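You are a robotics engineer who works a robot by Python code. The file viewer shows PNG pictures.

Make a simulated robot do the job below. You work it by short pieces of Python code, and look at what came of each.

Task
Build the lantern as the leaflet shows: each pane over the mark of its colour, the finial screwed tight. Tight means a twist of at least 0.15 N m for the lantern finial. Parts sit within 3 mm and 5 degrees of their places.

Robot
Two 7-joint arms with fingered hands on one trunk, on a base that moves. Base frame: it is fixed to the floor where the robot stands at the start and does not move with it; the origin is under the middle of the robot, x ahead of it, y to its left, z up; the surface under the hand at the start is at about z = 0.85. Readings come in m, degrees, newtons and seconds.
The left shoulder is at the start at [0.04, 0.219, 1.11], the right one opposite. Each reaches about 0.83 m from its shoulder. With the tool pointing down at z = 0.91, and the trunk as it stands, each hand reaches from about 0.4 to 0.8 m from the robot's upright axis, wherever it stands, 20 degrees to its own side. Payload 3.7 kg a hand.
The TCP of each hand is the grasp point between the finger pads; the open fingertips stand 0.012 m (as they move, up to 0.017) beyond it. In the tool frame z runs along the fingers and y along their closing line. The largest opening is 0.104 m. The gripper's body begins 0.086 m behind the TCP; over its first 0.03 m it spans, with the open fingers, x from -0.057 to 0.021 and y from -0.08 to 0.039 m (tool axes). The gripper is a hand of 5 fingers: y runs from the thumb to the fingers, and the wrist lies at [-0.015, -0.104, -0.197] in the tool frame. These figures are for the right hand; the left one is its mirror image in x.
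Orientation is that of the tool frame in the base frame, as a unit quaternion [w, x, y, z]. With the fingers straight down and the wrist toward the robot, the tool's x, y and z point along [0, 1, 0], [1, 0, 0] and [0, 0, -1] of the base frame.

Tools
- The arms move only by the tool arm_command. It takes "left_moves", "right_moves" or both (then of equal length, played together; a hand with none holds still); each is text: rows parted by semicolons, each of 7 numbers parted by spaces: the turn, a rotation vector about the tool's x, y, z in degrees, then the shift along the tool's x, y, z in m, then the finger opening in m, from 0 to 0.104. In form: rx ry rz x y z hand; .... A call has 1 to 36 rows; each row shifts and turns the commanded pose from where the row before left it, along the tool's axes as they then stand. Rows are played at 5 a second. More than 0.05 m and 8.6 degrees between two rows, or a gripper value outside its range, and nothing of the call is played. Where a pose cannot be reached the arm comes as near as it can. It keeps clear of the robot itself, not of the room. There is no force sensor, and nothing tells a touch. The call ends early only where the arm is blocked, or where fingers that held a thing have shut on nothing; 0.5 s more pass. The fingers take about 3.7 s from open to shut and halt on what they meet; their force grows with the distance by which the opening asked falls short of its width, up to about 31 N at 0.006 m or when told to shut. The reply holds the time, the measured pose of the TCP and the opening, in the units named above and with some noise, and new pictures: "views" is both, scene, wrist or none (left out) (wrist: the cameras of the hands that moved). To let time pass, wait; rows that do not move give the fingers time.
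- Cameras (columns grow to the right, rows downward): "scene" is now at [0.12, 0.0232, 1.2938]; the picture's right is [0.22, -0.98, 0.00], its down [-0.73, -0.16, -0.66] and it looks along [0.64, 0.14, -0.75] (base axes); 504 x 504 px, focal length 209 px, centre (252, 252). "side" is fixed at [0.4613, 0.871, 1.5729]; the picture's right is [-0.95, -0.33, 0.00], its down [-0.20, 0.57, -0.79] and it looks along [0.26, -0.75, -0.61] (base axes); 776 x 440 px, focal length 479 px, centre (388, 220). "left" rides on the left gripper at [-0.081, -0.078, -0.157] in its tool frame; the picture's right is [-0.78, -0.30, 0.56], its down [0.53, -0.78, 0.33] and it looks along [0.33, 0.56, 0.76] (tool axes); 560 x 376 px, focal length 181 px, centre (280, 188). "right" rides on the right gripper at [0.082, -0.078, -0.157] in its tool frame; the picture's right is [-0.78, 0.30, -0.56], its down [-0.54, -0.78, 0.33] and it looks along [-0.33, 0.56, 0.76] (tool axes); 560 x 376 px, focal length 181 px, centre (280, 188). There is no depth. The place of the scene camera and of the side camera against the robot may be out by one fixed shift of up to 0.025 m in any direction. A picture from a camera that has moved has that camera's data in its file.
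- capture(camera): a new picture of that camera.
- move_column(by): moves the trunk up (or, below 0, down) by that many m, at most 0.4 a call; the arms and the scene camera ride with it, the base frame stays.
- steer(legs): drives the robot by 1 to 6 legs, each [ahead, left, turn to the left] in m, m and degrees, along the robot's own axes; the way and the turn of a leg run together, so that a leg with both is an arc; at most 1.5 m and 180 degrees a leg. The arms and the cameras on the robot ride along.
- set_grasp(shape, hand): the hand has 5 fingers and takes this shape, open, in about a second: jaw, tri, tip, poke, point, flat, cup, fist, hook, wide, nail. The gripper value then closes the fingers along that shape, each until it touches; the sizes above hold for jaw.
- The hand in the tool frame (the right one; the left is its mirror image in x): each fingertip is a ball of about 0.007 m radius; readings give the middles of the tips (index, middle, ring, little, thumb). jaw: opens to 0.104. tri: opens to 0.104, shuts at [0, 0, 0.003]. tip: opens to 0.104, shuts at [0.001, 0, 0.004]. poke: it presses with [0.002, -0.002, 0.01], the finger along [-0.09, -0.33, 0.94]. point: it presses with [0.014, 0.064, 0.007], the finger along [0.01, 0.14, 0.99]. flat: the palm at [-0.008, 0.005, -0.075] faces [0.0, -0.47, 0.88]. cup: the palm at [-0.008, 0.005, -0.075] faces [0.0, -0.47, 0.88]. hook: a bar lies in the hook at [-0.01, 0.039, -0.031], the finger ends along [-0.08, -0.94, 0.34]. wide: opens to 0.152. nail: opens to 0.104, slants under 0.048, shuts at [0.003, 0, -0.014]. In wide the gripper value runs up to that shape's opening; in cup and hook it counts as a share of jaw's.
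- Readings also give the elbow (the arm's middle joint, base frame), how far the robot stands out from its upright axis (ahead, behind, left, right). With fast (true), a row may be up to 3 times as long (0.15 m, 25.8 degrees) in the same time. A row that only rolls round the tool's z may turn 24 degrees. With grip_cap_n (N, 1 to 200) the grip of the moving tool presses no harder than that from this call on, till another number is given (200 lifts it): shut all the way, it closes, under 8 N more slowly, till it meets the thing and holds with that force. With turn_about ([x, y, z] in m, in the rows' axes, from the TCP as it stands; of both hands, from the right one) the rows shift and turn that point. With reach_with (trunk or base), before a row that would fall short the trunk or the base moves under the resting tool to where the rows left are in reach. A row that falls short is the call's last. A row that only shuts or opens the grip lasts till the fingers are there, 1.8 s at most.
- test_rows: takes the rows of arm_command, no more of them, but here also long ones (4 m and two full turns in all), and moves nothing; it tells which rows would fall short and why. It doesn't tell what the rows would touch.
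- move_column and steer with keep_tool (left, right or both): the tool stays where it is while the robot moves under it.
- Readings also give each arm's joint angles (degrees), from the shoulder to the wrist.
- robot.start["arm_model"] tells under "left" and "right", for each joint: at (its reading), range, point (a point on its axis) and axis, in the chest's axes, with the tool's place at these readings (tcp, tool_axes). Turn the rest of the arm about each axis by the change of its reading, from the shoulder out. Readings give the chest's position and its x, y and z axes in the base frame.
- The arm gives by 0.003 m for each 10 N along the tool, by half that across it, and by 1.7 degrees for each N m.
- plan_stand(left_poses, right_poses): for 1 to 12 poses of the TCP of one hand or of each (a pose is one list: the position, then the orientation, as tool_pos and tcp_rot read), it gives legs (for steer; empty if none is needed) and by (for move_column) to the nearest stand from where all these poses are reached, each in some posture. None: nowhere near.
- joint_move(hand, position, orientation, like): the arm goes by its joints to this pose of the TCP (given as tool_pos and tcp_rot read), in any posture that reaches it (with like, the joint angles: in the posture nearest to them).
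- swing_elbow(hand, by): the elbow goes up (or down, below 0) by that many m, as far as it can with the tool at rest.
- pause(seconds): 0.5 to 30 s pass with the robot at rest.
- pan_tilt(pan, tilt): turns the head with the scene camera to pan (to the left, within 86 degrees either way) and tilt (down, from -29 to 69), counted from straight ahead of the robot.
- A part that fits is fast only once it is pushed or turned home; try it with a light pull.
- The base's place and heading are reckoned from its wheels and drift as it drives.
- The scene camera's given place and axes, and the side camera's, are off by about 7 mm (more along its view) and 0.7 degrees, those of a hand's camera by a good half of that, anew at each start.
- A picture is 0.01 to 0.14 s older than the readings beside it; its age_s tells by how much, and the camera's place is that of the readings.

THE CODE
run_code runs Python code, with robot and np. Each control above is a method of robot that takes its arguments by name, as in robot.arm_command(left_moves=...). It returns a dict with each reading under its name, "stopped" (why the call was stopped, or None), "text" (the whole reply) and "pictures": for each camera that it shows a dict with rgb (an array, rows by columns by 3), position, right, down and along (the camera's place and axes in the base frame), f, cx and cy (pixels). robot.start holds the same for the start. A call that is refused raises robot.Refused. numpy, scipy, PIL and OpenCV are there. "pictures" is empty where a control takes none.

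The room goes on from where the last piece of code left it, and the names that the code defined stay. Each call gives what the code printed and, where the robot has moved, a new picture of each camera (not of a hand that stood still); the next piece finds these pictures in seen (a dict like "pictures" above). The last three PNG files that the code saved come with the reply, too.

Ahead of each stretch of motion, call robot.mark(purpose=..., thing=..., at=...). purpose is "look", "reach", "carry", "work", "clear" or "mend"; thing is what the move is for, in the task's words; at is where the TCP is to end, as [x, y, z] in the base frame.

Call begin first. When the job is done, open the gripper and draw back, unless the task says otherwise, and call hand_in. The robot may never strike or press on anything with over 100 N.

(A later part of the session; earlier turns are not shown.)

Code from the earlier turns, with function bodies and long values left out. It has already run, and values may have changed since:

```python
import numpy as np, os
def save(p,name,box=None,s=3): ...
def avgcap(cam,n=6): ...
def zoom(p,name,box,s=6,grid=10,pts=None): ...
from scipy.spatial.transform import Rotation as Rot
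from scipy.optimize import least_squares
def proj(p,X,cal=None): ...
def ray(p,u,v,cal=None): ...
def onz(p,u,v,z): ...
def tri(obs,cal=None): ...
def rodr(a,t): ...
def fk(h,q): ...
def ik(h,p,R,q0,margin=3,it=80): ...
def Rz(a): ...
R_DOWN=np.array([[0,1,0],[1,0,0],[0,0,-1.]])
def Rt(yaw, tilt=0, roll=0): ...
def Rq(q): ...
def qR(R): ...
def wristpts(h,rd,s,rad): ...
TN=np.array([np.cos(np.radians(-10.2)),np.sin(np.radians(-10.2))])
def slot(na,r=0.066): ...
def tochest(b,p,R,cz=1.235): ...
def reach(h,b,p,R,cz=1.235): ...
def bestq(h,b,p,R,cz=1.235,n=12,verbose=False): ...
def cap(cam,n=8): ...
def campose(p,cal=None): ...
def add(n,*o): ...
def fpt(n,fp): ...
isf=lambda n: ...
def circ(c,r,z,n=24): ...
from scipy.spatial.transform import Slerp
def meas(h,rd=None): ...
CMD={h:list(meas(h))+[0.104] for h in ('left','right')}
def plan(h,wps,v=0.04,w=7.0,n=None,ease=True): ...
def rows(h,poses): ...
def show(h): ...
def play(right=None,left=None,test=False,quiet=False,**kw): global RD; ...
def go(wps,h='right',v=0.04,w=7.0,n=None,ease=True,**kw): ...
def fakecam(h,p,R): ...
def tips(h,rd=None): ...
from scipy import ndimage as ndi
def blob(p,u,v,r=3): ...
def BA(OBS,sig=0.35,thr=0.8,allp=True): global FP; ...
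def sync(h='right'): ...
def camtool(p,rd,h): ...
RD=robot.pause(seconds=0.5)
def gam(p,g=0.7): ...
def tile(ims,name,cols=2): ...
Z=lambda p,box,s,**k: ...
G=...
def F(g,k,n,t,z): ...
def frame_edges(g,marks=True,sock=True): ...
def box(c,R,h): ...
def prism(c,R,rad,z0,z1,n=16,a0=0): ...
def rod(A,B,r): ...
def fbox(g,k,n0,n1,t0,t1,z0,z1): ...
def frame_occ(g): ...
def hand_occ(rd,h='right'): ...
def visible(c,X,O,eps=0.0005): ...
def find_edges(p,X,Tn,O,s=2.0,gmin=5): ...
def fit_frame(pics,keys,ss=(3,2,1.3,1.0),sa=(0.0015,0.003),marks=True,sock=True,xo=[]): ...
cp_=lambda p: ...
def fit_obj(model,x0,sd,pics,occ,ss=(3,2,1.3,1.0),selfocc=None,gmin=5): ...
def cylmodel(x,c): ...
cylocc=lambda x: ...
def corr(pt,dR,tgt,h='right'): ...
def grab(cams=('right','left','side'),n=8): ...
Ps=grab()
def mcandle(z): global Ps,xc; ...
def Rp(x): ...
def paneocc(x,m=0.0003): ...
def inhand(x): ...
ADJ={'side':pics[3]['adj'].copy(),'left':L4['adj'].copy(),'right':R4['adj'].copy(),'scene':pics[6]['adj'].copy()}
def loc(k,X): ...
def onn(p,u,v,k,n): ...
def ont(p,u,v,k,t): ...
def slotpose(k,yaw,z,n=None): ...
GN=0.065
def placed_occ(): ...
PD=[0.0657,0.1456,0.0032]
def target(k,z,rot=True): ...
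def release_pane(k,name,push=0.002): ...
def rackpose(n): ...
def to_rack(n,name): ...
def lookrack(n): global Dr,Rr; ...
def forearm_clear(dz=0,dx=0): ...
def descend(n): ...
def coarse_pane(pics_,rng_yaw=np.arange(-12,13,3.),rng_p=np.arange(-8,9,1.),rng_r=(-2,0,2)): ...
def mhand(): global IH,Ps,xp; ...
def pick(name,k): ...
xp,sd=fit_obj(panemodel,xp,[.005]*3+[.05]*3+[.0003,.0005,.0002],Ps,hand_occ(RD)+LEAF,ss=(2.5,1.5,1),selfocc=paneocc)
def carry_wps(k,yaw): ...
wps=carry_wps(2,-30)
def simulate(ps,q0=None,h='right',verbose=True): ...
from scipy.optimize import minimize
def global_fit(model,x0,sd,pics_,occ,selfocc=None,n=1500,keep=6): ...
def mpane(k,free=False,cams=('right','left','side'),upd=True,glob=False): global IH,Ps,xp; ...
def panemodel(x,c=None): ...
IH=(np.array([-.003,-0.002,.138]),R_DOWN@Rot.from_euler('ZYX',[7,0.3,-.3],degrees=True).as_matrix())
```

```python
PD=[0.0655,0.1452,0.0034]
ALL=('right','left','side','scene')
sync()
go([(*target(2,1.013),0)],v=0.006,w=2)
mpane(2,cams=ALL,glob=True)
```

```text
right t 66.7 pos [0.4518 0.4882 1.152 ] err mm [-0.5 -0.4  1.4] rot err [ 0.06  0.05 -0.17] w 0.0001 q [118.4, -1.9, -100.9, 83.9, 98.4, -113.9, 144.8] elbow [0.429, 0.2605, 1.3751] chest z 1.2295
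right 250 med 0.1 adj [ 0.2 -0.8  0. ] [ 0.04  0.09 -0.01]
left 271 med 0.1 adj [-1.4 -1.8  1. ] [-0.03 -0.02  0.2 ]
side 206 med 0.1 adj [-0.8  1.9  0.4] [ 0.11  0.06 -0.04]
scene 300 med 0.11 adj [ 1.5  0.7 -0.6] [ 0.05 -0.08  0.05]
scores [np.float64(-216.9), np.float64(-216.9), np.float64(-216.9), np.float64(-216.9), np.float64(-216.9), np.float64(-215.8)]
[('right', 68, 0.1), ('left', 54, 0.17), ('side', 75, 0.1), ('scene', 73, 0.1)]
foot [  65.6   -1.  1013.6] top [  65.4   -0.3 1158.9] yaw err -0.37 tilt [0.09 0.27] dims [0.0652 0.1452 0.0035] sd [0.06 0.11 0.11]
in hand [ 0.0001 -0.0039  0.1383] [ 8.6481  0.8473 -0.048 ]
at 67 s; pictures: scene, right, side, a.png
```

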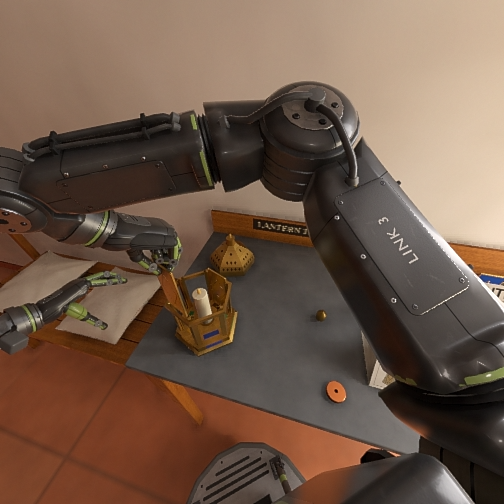

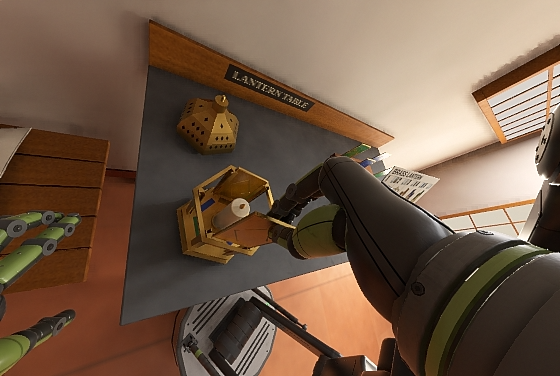

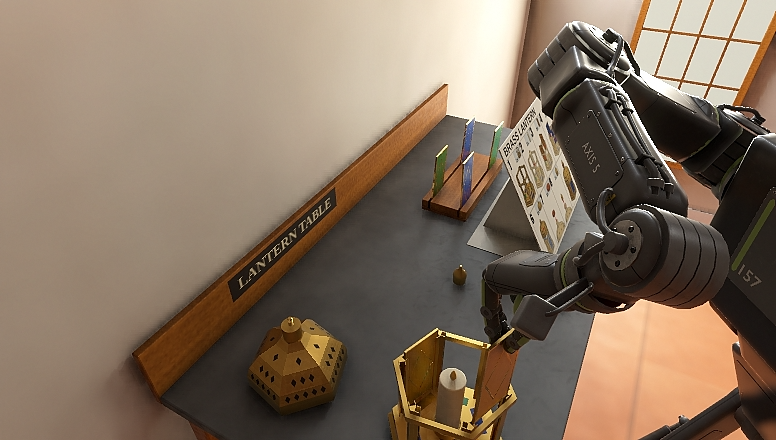

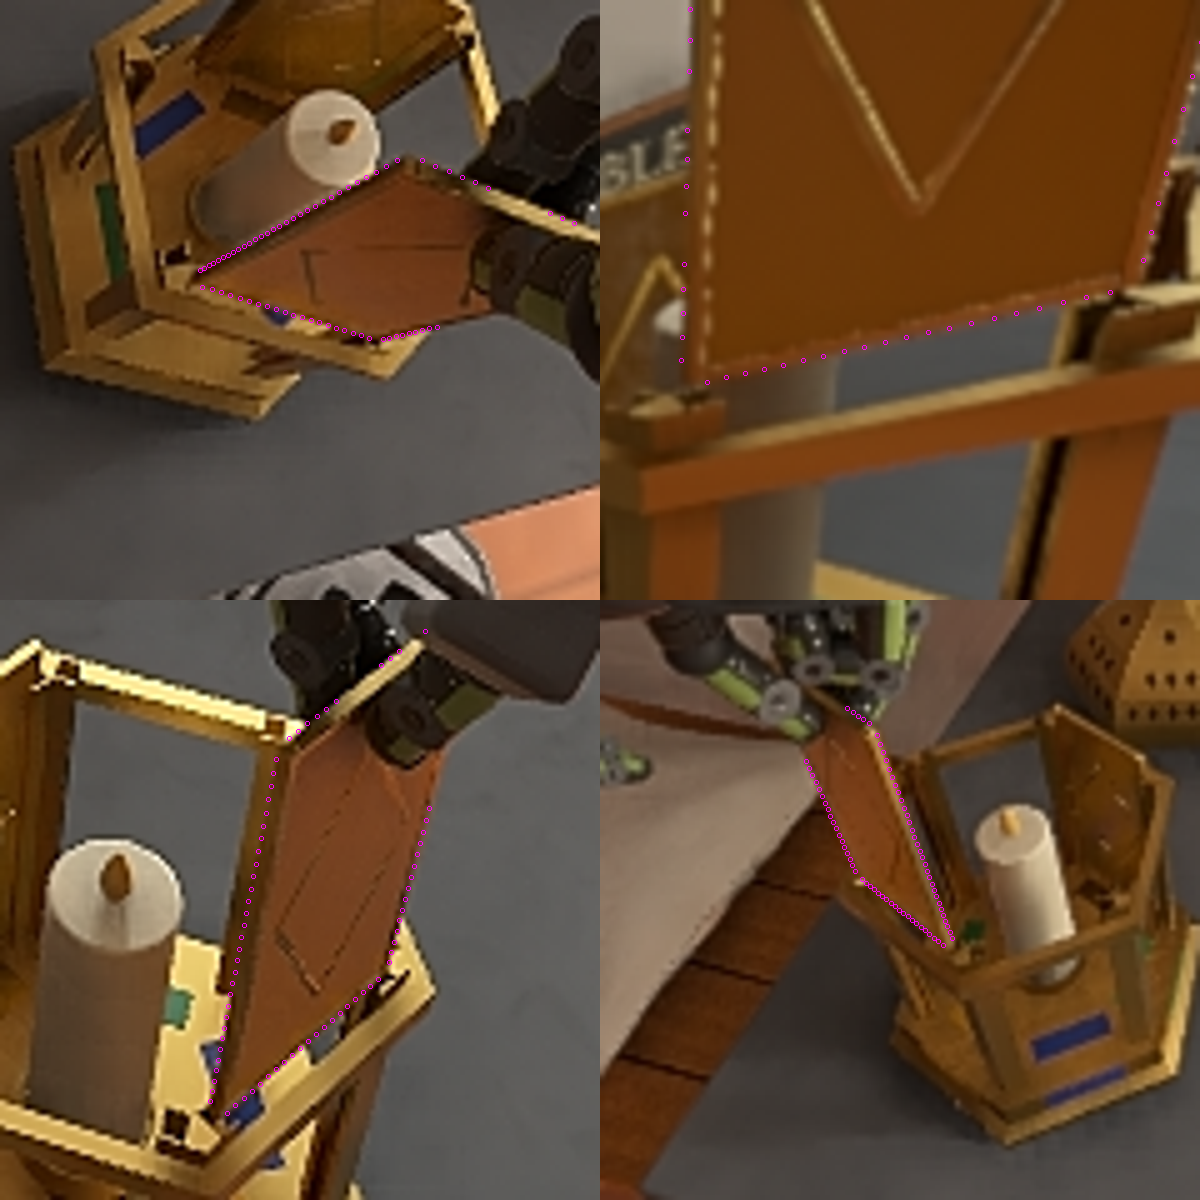

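```python
wps=[(*target(2,1.0112,False),0,0.001),(*target(2,0.998,False),0)]
go(wps+[(*target(2,0.876),0,0,0.014)],v=0.005,test=True)
go(wps,v=0.005)
mpane(2,cams=ALL,glob=True)
```

```text
15 every row is in reach
right fingertips at the last pose, as now bent (base frame): [[0.46, 0.494, 1.009], [0.452, 0.479, 1.009], [0.432, 0.473, 1.079], [0.423, 0.465, 1.083], [0.445, 0.495, 1.01]]
right t 67.9 pos [0.4513 0.4885 1.1352] err mm [-1.   1.1  0.2] rot err [ 0.06  0.05 -0.17] w 0.0001 q [116.8, -1.7, -101.7, 85.4, 97.5, -112.7, 146.3] elbow [0.4315, 0.261, 1.3698] chest z 1.2301
right 231 med 0.1 adj [ 0.8 -0.7 -1.5] [0.08 0.03 0.  ]
left 267 med 0.11 adj [-1.2 -1.7  1.1] [ 0.02 -0.01  0.2 ]
side 194 med 0.11 adj [-0.7  1.8  0.3] [ 0.11  0.05 -0.02]
scene 305 med 0.13 adj [ 1.5  0.5 -0.8] [ 0.03 -0.06  0.08]
scores [np.float64(-179.2), np.float64(-179.2), np.float64(-179.2), np.float64(-179.2), np.float64(-178.8), np.float64(-169.5)]
[('right', 56, 0.11), ('left', 40, 0.16), ('side', 64, 0.15), ('scene', 64, 0.15)]
foot [ 64.8   0.1 997.4] top [  64.3    0.8 1142.7] yaw err -0.4 tilt [0.19 0.28] dims [0.0654 0.1452 0.0034] sd [0.08 0.15 0.41]
in hand [-0.0008 -0.0023  0.1377] [ 8.6103  0.948  -0.0366]
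at 68 s; pictures: scene, right, side, a.png
```

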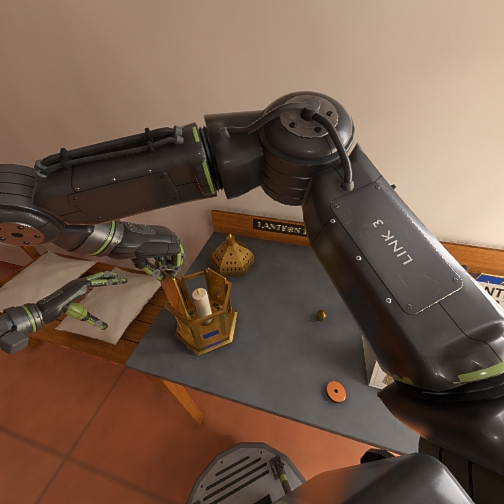

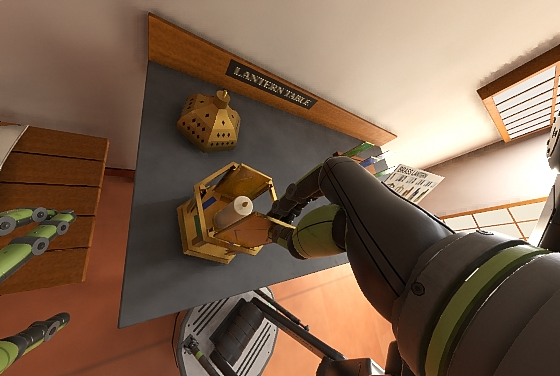

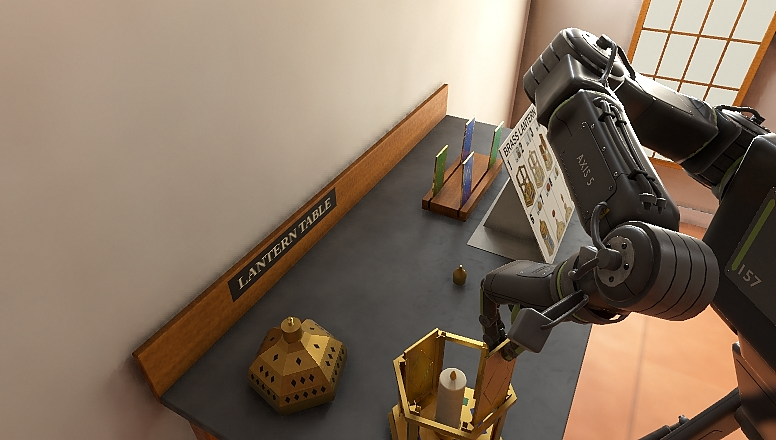

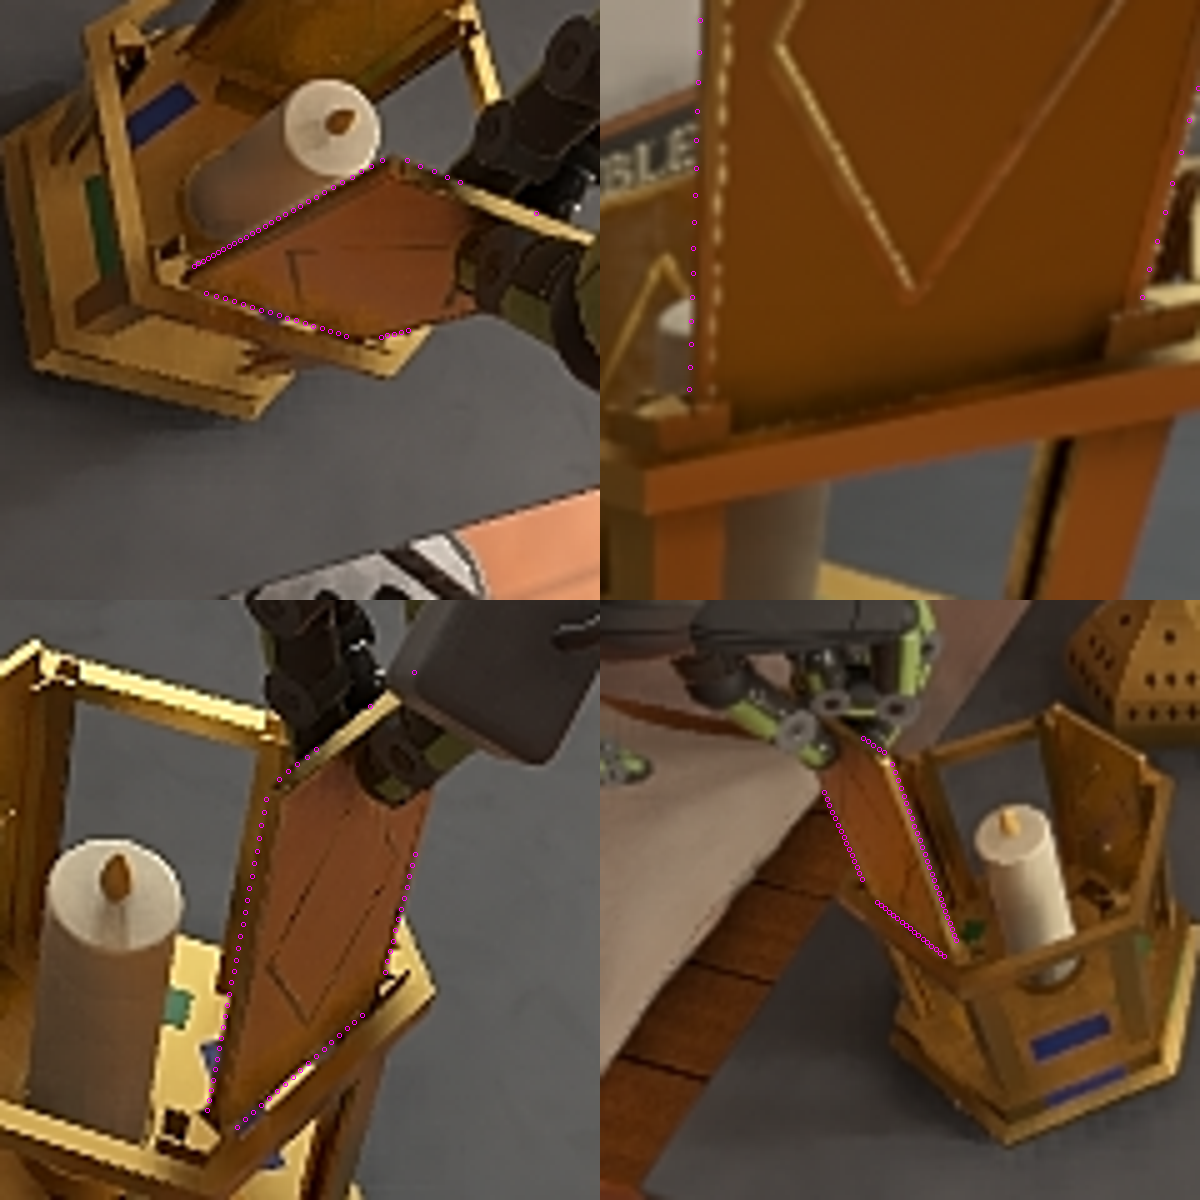

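```python
def slide(k):
    wps=[(*target(k,0.97),0,0,0.012),(*target(k,0.888),0,0,0.014),(*target(k,0.8768),0,0,0.005)]
    go(wps)
    mpane(k,upd=False,cams=ALL)
    zoom(Ps[1],'b.png',(340,40,560,270),4,pts=Ps[1]['oe'])
slide(2)
```

```text
right t 70.8 pos [0.4533 0.4894 1.0157] err mm [1.2 1.  1.3] rot err [ 0.4   0.07 -0.06] w 0.0001 q [97.5, -1.6, -101.5, 88.2, 81.0, -112.5, 152.9] elbow [0.4592, 0.2719, 1.2671] chest z 1.2304
right 183 med 0.1 adj [0.4 0.3 0.4] [ 0.08  0.07 -0.08]
left 226 med 0.18 adj [-1.5 -1.7  1.2] [-0.03  0.02  0.15]
side 148 med 0.11 adj [-0.   1.5  0. ] [ 0.09 -0.01 -0.03]
scene 242 med 0.19 adj [ 1.5  0.5 -0.3] [ 0.05 -0.11 -0.03]
[('right', 27, 0.14), ('left', 24, 0.32), ('side', 10, 0.21), ('scene', 22, 0.25)]
foot [ 64.3   1.7 878. ] top [  64.6   -0.1 1022.9] yaw err -0.54 tilt [-0.16 -0.74] dims [0.0656 0.1448 0.0034] sd [1.03 1.58 0.39]
in hand [-0.0043 -0.0025  0.1376] [ 7.958   0.6025 -1.0666]
at 71 s; pictures: scene, right, side, a.png, b.png
```

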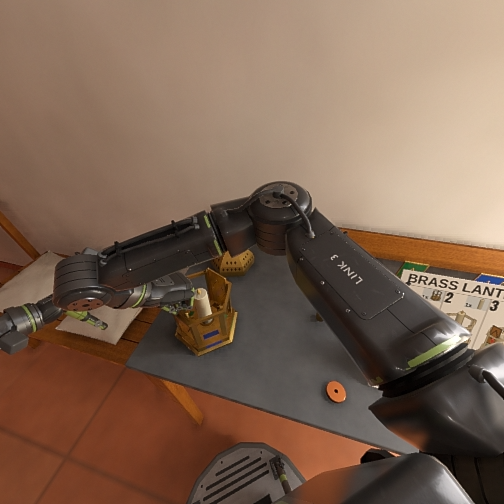

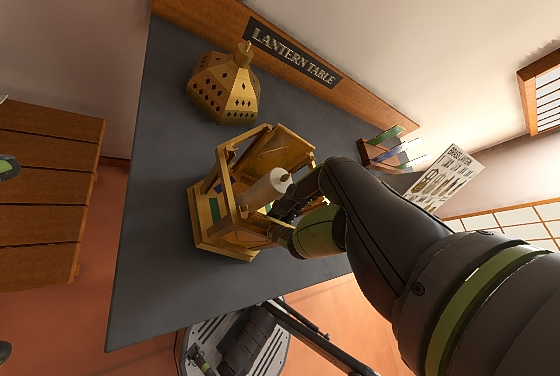

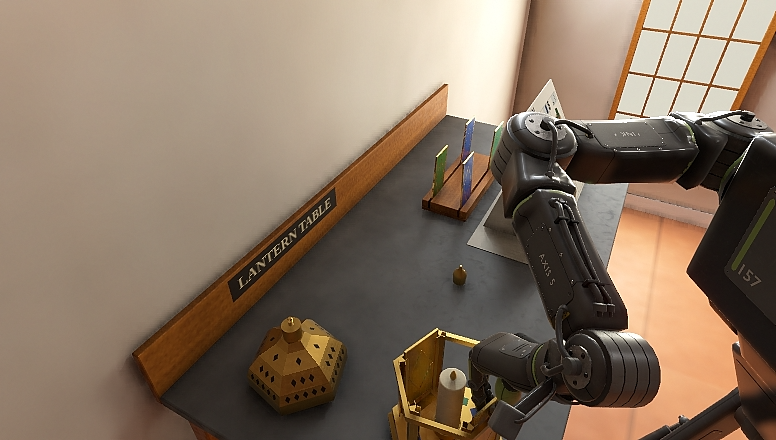

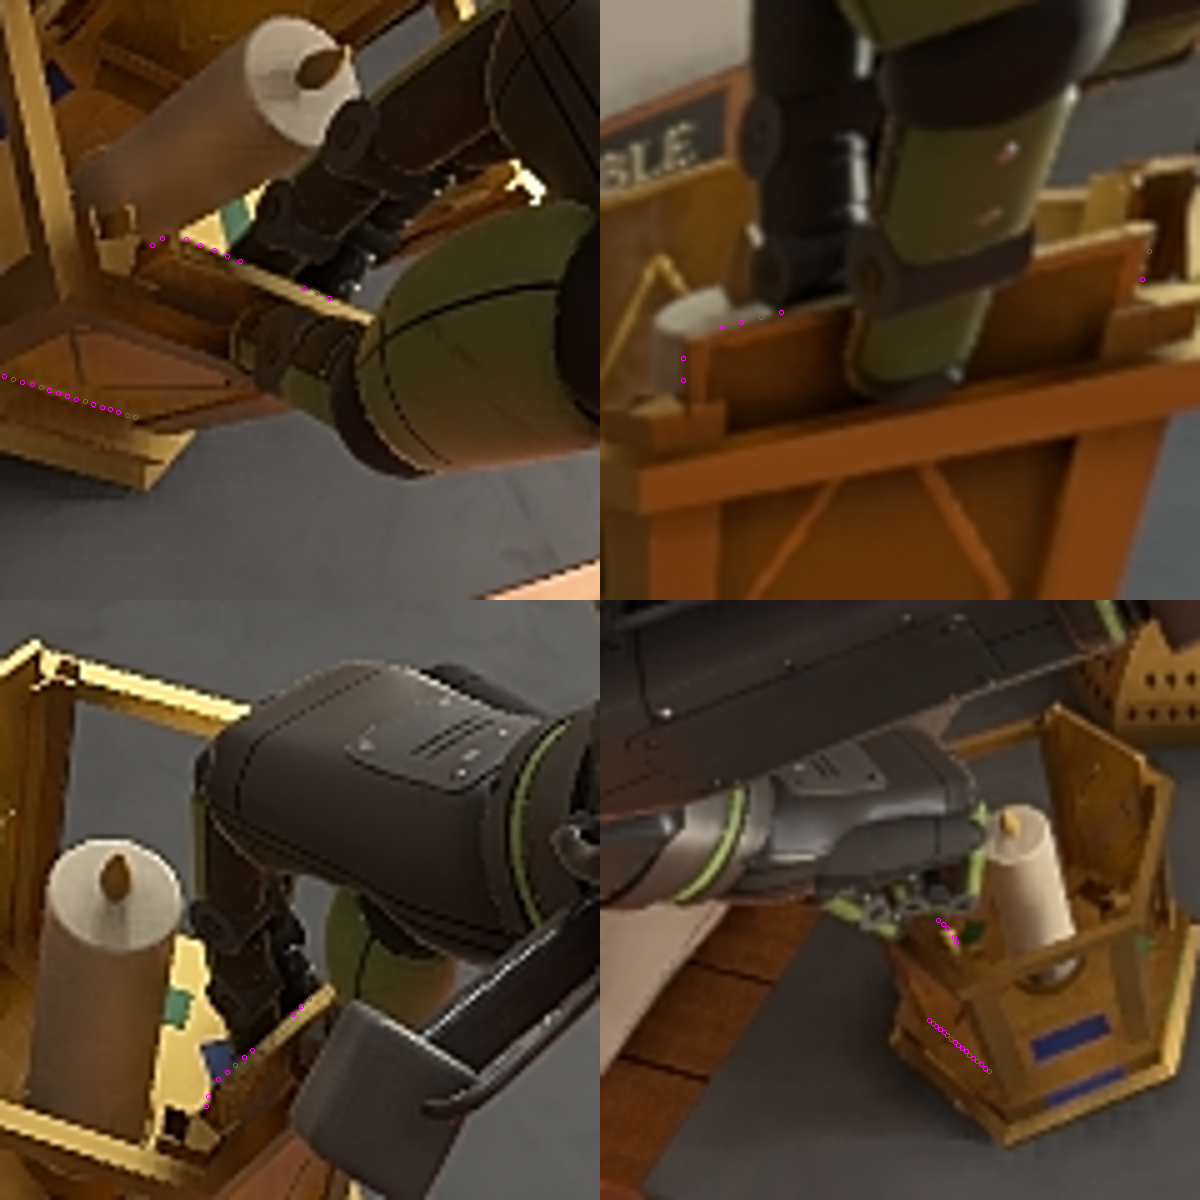

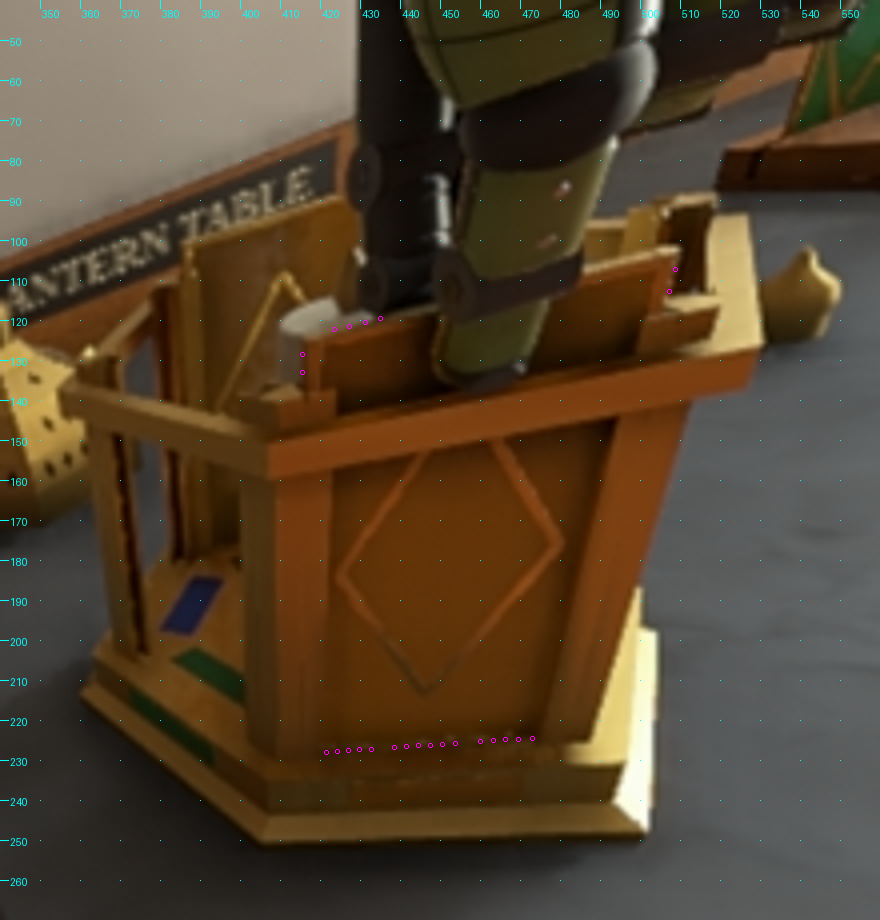

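```python
def rack_path(n):
    p0,R_=CMD['right'][:2];pg,Rg=rackpose(n)
    sl=Slerp([0,1],Rot.from_matrix([R_,Rg]))
    wps=[(p0+[0,0,0.035],R_,0.022,0,0.02),(p0+[0,0,0.085],sl(.05).as_matrix(),0.03,0.04),([0.65,0.03,1.13],sl(.75).as_matrix(),0.032,0.12),(pg+[0.012,0.01,0.115],Rg,0.032,0.04),(pg+[0.006,0,0.045],Rg,0.032,0,0.03)]
    return plan('right',wps,v=0.045)
def to_rack(n,name):
    pg,Rg=rackpose(n);robot.mark(purpose="reach",thing=name,at=[float(v) for v in pg]);play(rack_path(n))
release_pane(2,'amber pane',push=0)
sync()
ps=rack_path('b1');simulate(ps+[(*rackpose('b1'),0)],verbose=False);play(ps,test=True)
```

```text
min elbow/forearm distance [0.189  0.0844] end q [ 124.  118. -113.  104.   63.  -70.   25.] elbow [ 0.224 -0.196  1.151]
22 every row is in reach
right fingertips at the last pose, as now bent (base frame): [[0.626, -0.141, 1.034], [0.623, -0.158, 1.034], [0.6, -0.171, 1.097], [0.597, -0.182, 1.102], [0.588, -0.143, 1.038]]
at 72 s; pictures: scene, right, side
```

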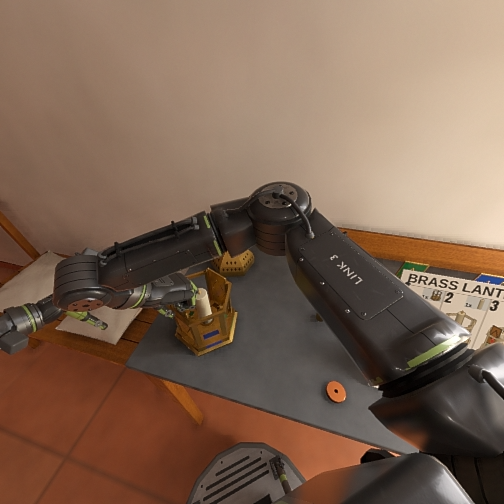

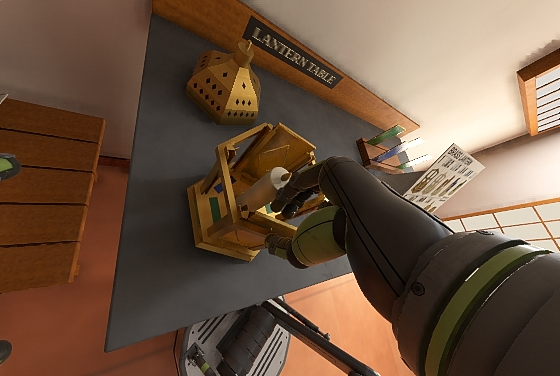

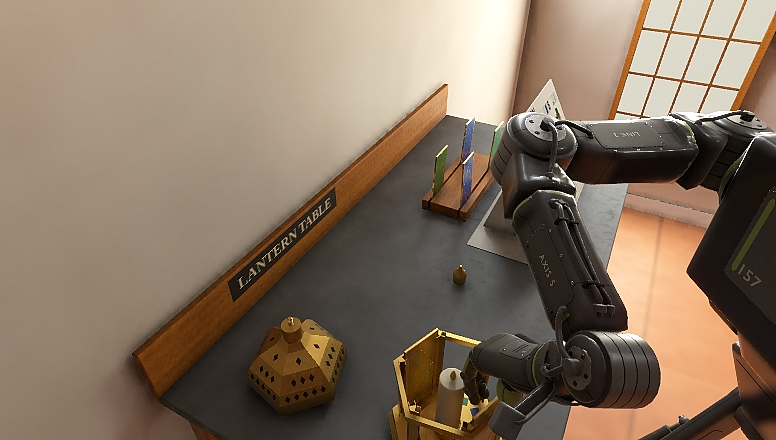

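```python
def rack_path2(n):
    p0,R_=CMD['right'][:2];pg,Rg=rackpose(n);pg=pg+[0.002,0,0.0008]
    sl=Slerp([0,1],Rot.from_matrix([R_,Rg]))
    wps=[(p0+[0,0,0.035],R_,0.022,0,0.02),(p0+[0,0,0.085],sl(.05).as_matrix(),0.03,0.04),([0.65,0.03,1.13],sl(.8).as_matrix(),0.03,0.12),(pg+[0.012,0.01,0.115],Rg,0.03,0.04),(pg+[0.002,0,0.03],Rg,0.03,0.01,0.028),(pg,Rg,0.03,0,0.014)]
    return plan('right',wps,v=0.045)
def to_rack(n,name):
    pg,Rg=rackpose(n);robot.mark(purpose="reach",thing=name,at=[float(v) for v in pg]);play(rack_path2(n));print('off mm',(meas('right')[0]-pg)*1e3,'forearm',forearm_clear());lookrack(n)
to_rack('b1','blue pane')
```

```text
right t 78.3 pos [ 0.6021 -0.1483  0.9935] err mm [-0.2 -0.5 -3.8] rot err [ 0.21 -0.03 -0.22] w 0.0285 q [135.1, 120.5, -117.8, 103.8, 59.4, -76.2, 22.4] elbow [0.2314, -0.188, 1.1214] chest z 1.2291
off mm [ 1.7923 -0.4623 -3.    ] forearm 0.07815320748711094
(array([ 0.0835, -0.0787, -0.1592]), array([-38.5615,  38.3622, 143.5266]))
at 78 s; pictures: scene, right, side, a.png, b.png
```

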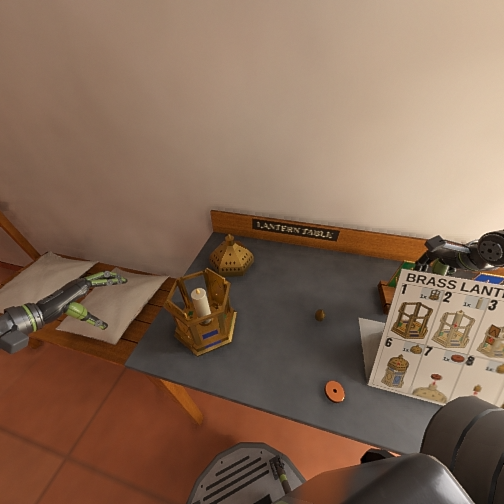

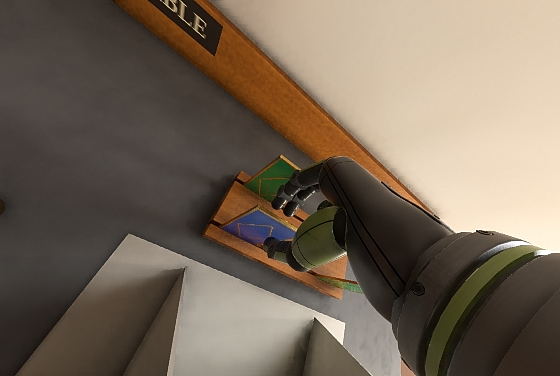

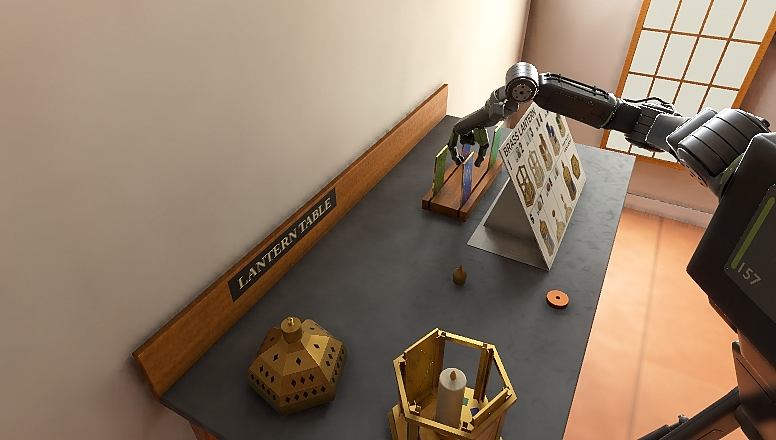

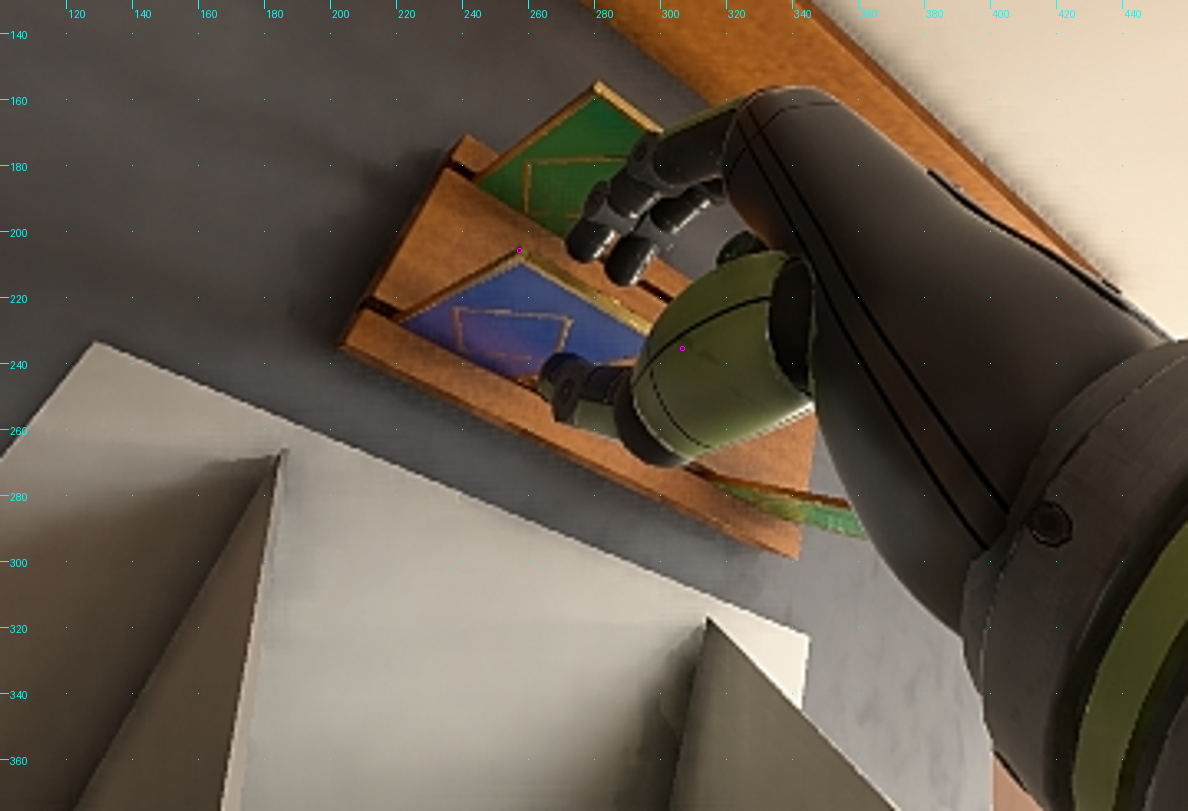

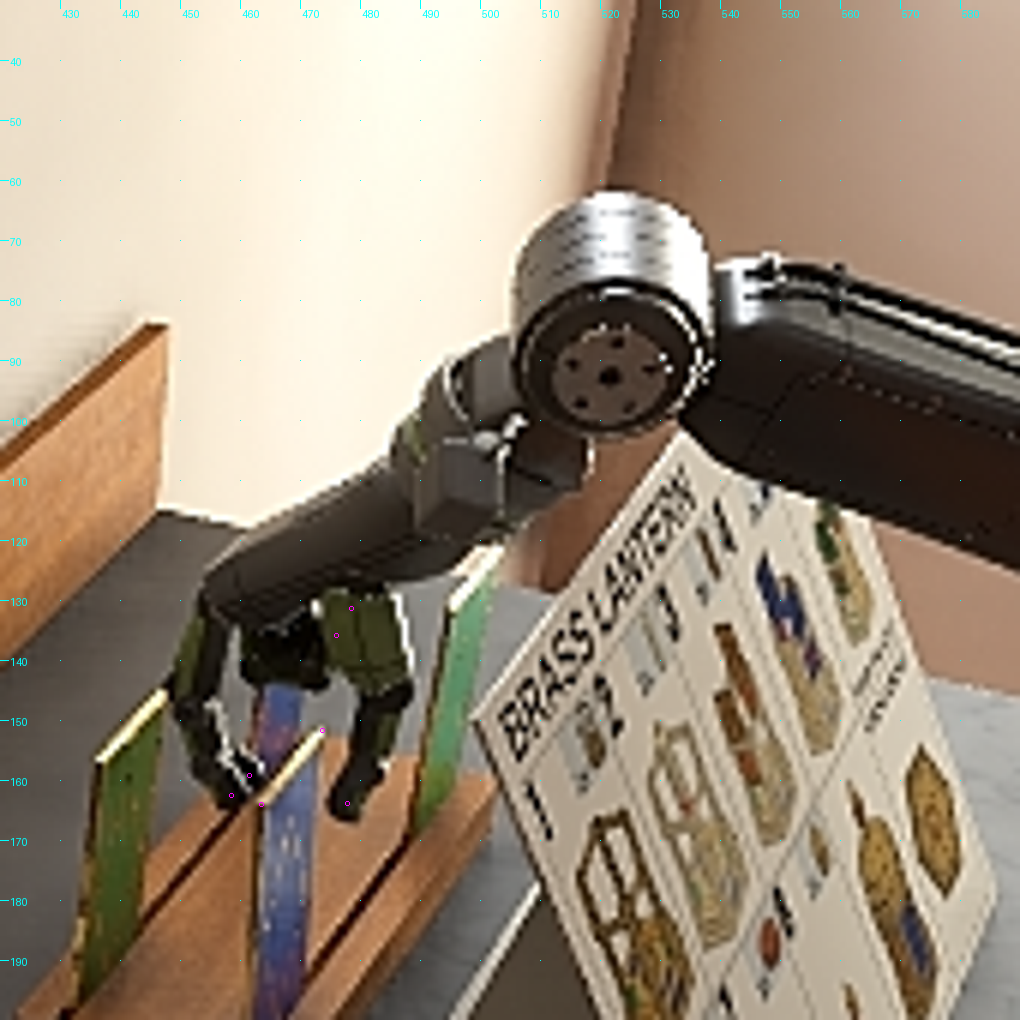

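```python
ADJ['right']=np.r_[0.0004,-0.0007,0,np.radians([0.1,0.07,-0.03])]
def handcam(n=8):
    p=cap('right',n);t,Q=meas('right');p['position']=t+Q@[0.082,-0.0782,-0.1574]
    p['R']=Q@Rot.from_rotvec(np.radians([-38.68,38.49,143.63])).as_matrix();p['adj']=ADJ['right'].copy();return p
def mhand():
    global IH,xp,Ps
    Ps=[handcam()];t,Q=meas('right')
    def tox(y):
        R=Q@R_DOWN@Rot.from_euler('ZYX',y[3:6]).as_matrix()
        return np.r_[t+Q@y[:3]-R@[0,0,.138],Rot.from_matrix(R).as_euler('ZYX'),PD]
    mod=lambda y,c:panemodel(tox(y),c);y0=np.array([-.001,-.002,0,.12,.02,0]);sd=[.002,.0007,.0012,.04,.025,.008]
    y=global_fit(mod,y0,sd,Ps,hand_occ(RD),n=600,keep=4)
    y,_=fit_obj(mod,y,sd,Ps,hand_occ(RD),ss=(1.5,1))
    xp=tox(y);IH=inhand(xp);print('foot',xp[:3],'in hand',IH[0],np.degrees(y[3:]))
    zoom(Ps[0],'a.png',(200,170,330,290),5,pts=Ps[0]['oe'],grid=0)
CMD['right'][0]=CMD['right'][0].copy()
def pick(name,k,d=(0,0,0)):
    p0,R_=CMD['right'][:2];p0=p0+d
    play([(p0,R_,0.0)],grip_cap_n=12);print(RD['right_fingertips'])
    robot.mark(purpose="carry",thing=name,at=[float(v) for v in F(G,k,GN,0,1.016)])
    up=np.r_[TN*0.03,1]
    go([(p0+up*0.03,R_,0,0,0.012),(p0+up*0.175,R_,0,0,0.035)]);print(RD['right_fingertips'])
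    mhand()
pick('blue pane',0,d=[0,0,0.0012])
sync();wps=carry_wps(0,30)
simulate(plan('right',wps),verbose=False)
go(wps+[(*slotpose(0,30,0.876),0)],test=True)
```

```text
right t 79.0 pos [ 0.6015 -0.1473  0.996 ] err mm [-0.8  0.5 -2.5] rot err [ 0.21 -0.03 -0.22] w 0.015 q [135.1, 120.4, -117.6, 103.8, 59.6, -76.4, 22.5] elbow [0.2298, -0.1905, 1.1216] chest z 1.2291
[[0.0089, 0.0151, 0.0039], [-0.0092, 0.0157, 0.0043], [-0.025, -0.0068, -0.0551], [-0.0366, -0.0082, -0.0618], [0.0006, -0.0155, 0.003]]
right t 81.3 pos [ 0.6078 -0.1477  1.1717] err mm [ 0.3  1.1 -1.8] rot err [ 0.29  0.04 -0.23] w 0.0001 q [137.4, 104.2, -95.7, 96.5, 67.8, -100.7, 20.2] elbow [0.2974, -0.1907, 1.1849] chest z 1.2287
[[0.0096, 0.0065, 0.004], [-0.009, 0.0074, 0.0041], [-0.0253, -0.0058, -0.065], [-0.0371, -0.0055, -0.0697], [-0.0009, -0.0074, 0.0028]]
scores [np.float64(-57.6), np.float64(-57.6), np.float64(-57.6), np.float64(-57.6)]
[('right', 64, 0.29)]
foot [ 0.5978 -0.1468  1.0325] in hand [-0.0016 -0.      0.1395] [ 3.26   -0.9982  0.0331]
min elbow/forearm distance [0.1941 0.1848] end q [ 117.   21. -102.   91.   81.  -75.   73.] elbow [0.477 0.139 1.363]
24 every row is in reach
right fingertips at the last pose, as now bent (base frame): [[0.567, 0.5, 1.013], [0.575, 0.484, 1.013], [0.571, 0.465, 1.082], [0.577, 0.454, 1.087], [0.559, 0.486, 1.014]]
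at 81 s; pictures: scene, right, side, a.png
```

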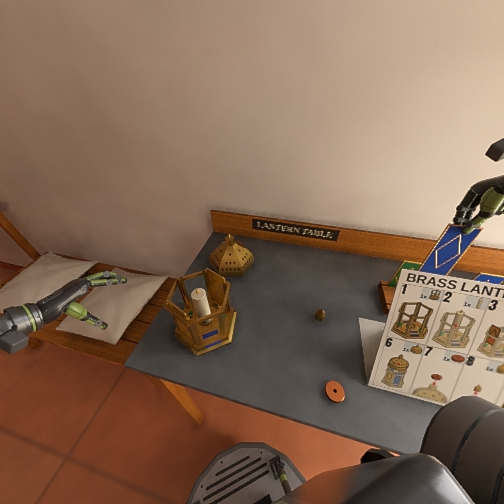

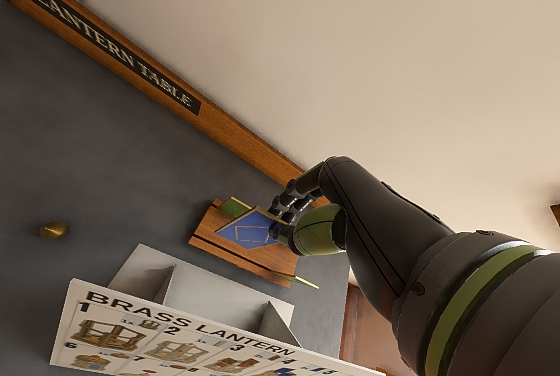

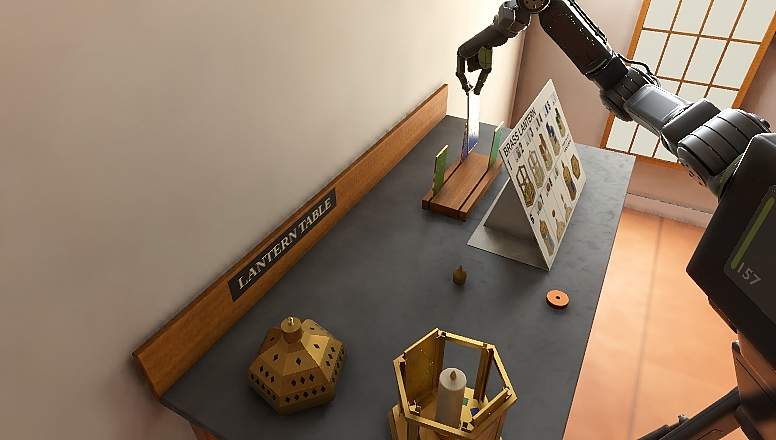

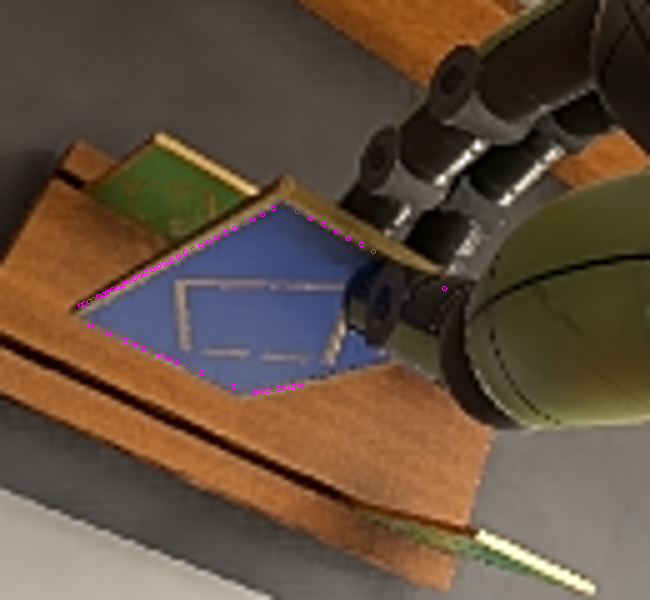

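```python
def mhand_pts(TL,BL,BR,TM=None):
    global IH,xp,Ps
    Ps=[handcam()];t,Q=meas('right')
    def tox(y):
        R=Q@R_DOWN@Rot.from_euler('ZYX',y[3:6]).as_matrix()
        return np.r_[t+Q@y[:3]-R@[0,0,.138],Rot.from_matrix(R).as_euler('ZYX'),PD]
    W,L,T=PD;y0=np.array([-.001,-.002,0,.12,.02,0]);sd=np.array([.002,.0015,.003,.06,.03,.01])
    def f(y):
        x=tox(y);X=np.array([[T/2,W/2,L],[0,W/2,0],[-T/2,-W/2,0]])@Rp(x).T+x[:3]
        return np.r_[((proj(Ps[0],X)-[TL,BL,BR])/.4).ravel(),(y-y0)/sd]
    y=least_squares(f,y0).x
    y,_=fit_obj(lambda y,c:panemodel(tox(y),c),y,sd,Ps,hand_occ(RD),ss=(1.2,1))
    xp=tox(y);IH=inhand(xp);print('y',y[:3],'in hand',IH[0],np.degrees(y[3:]))
mhand_pts((257.3,205.2),(214.3,232.8),(248,249.3))
Sx=cap('scene');Dx=cap('side')
tile([Z(Ps[0],(200,170,320,290),5,pts=Ps[0]['oe'],grid=0),Z(Sx,(420,190,504,274),7),Z(Dx,(440,60,510,130),8.5)],'a.png')
```

```text
[('right', 61, 0.08)]
y [0.0004 0.0019 0.0017] in hand [ 0.0007 -0.0018  0.1397] [2.4071 1.5223 0.2027]
at 81 s; pictures: a.png
```

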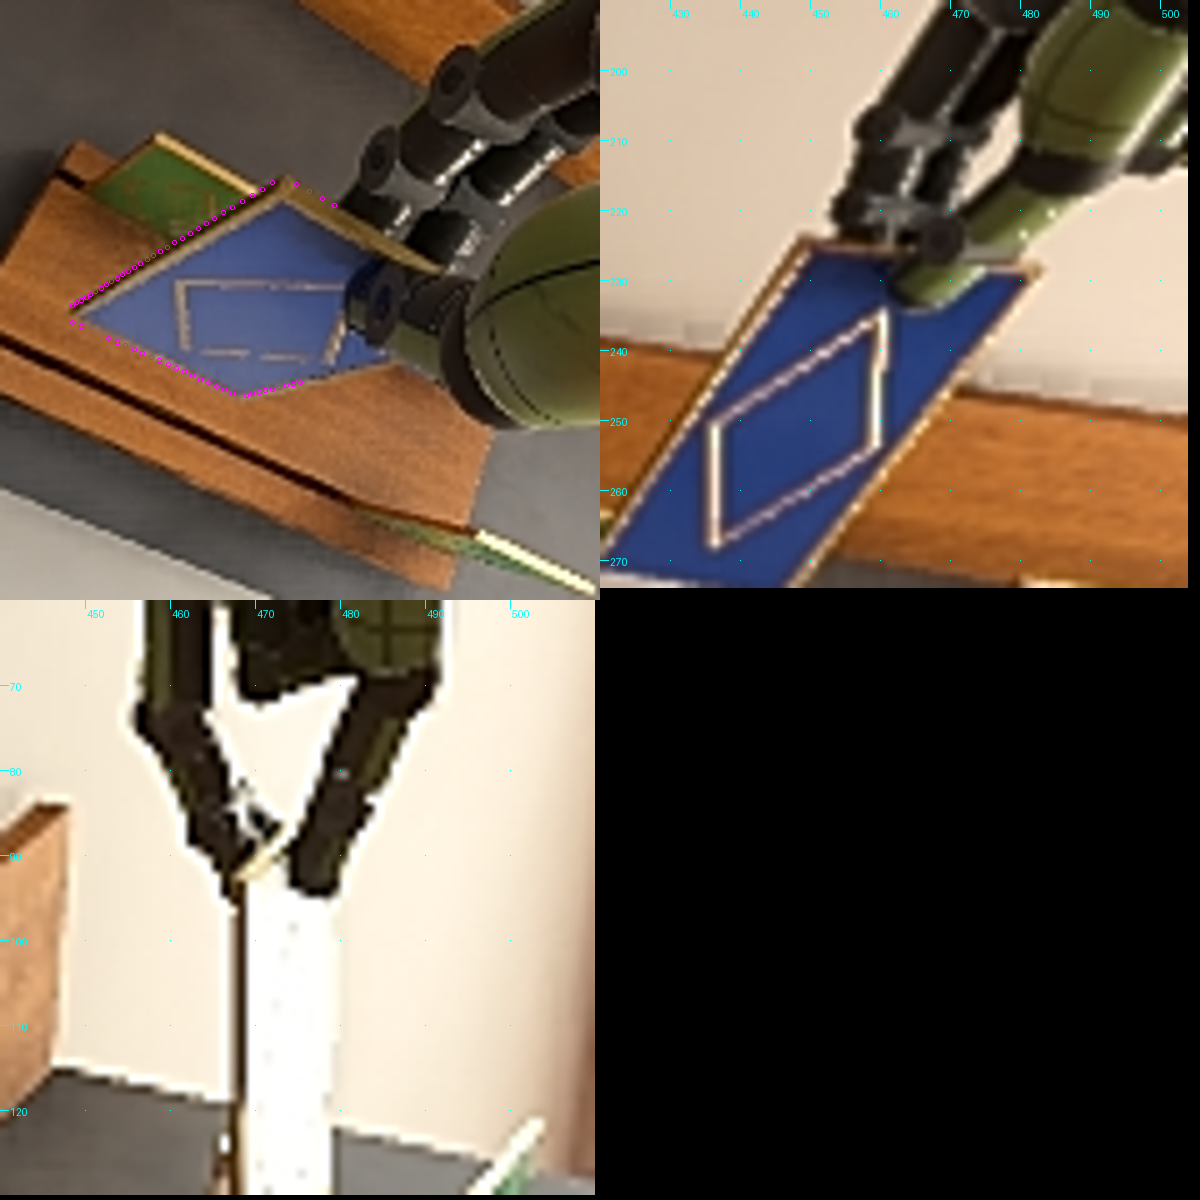

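```python
def carry_wps(k,yaw):
    p0,R_=CMD['right'][:2];p1,Q=slotpose(k,yaw,1.028);p1=p1+[-0.0015,0,0];sl=Slerp([0,1],Rot.from_matrix([R_,Q]))
    return [([max(0.63,p0[0]),0.03,1.19],sl(.25).as_matrix(),0,0.12),(p1+[0,0,0.028],Q,0,0.018),(p1,Q,0,0,0.015)]
go(carry_wps(0,30))
mpane(0,cams=ALL,glob=True)
```

```text
right t 86.5 pos [0.5621 0.4846 1.1678] err mm [ 1.8 -0.9  0.1] rot err [ 0.06  0.25 -0.11] w 0.0001 q [119.3, 23.3, -103.4, 95.8, 79.5, -74.2, 75.0] elbow [0.4735, 0.1261, 1.3703] chest z 1.2298
right 317 med 0.1 adj [-0.6  0.4 -1.3] [0.08 0.12 0.03]
left 255 med 0.11 adj [-0.6 -1.2  0.4] [-0.05  0.04  0.2 ]
side 244 med 0.1 adj [-0.7  1.9  0.5] [ 0.11  0.05 -0.02]
scene 331 med 0.11 adj [ 2.1 -0.2 -0.5] [-0.05 -0.15  0.07]
scores [np.float64(-234.1), np.float64(-234.1), np.float64(-234.1), np.float64(-234.1), np.float64(-233.9), np.float64(-230.5)]
[('right', 66, 0.19), ('left', 68, 0.23), ('side', 79, 0.23), ('scene', 87, 0.21)]
foot [  61.    -1.1 1027.4] top [  62.3   -1.7 1172.7] yaw err -0.73 tilt [0.53 0.21] dims [0.0649 0.1453 0.0023] sd [0.11 0.13 0.15]
in hand [-0.     -0.0052  0.1403] [1.7825 1.8656 0.2313]
at 87 s; pictures: scene, right, side, a.png
```

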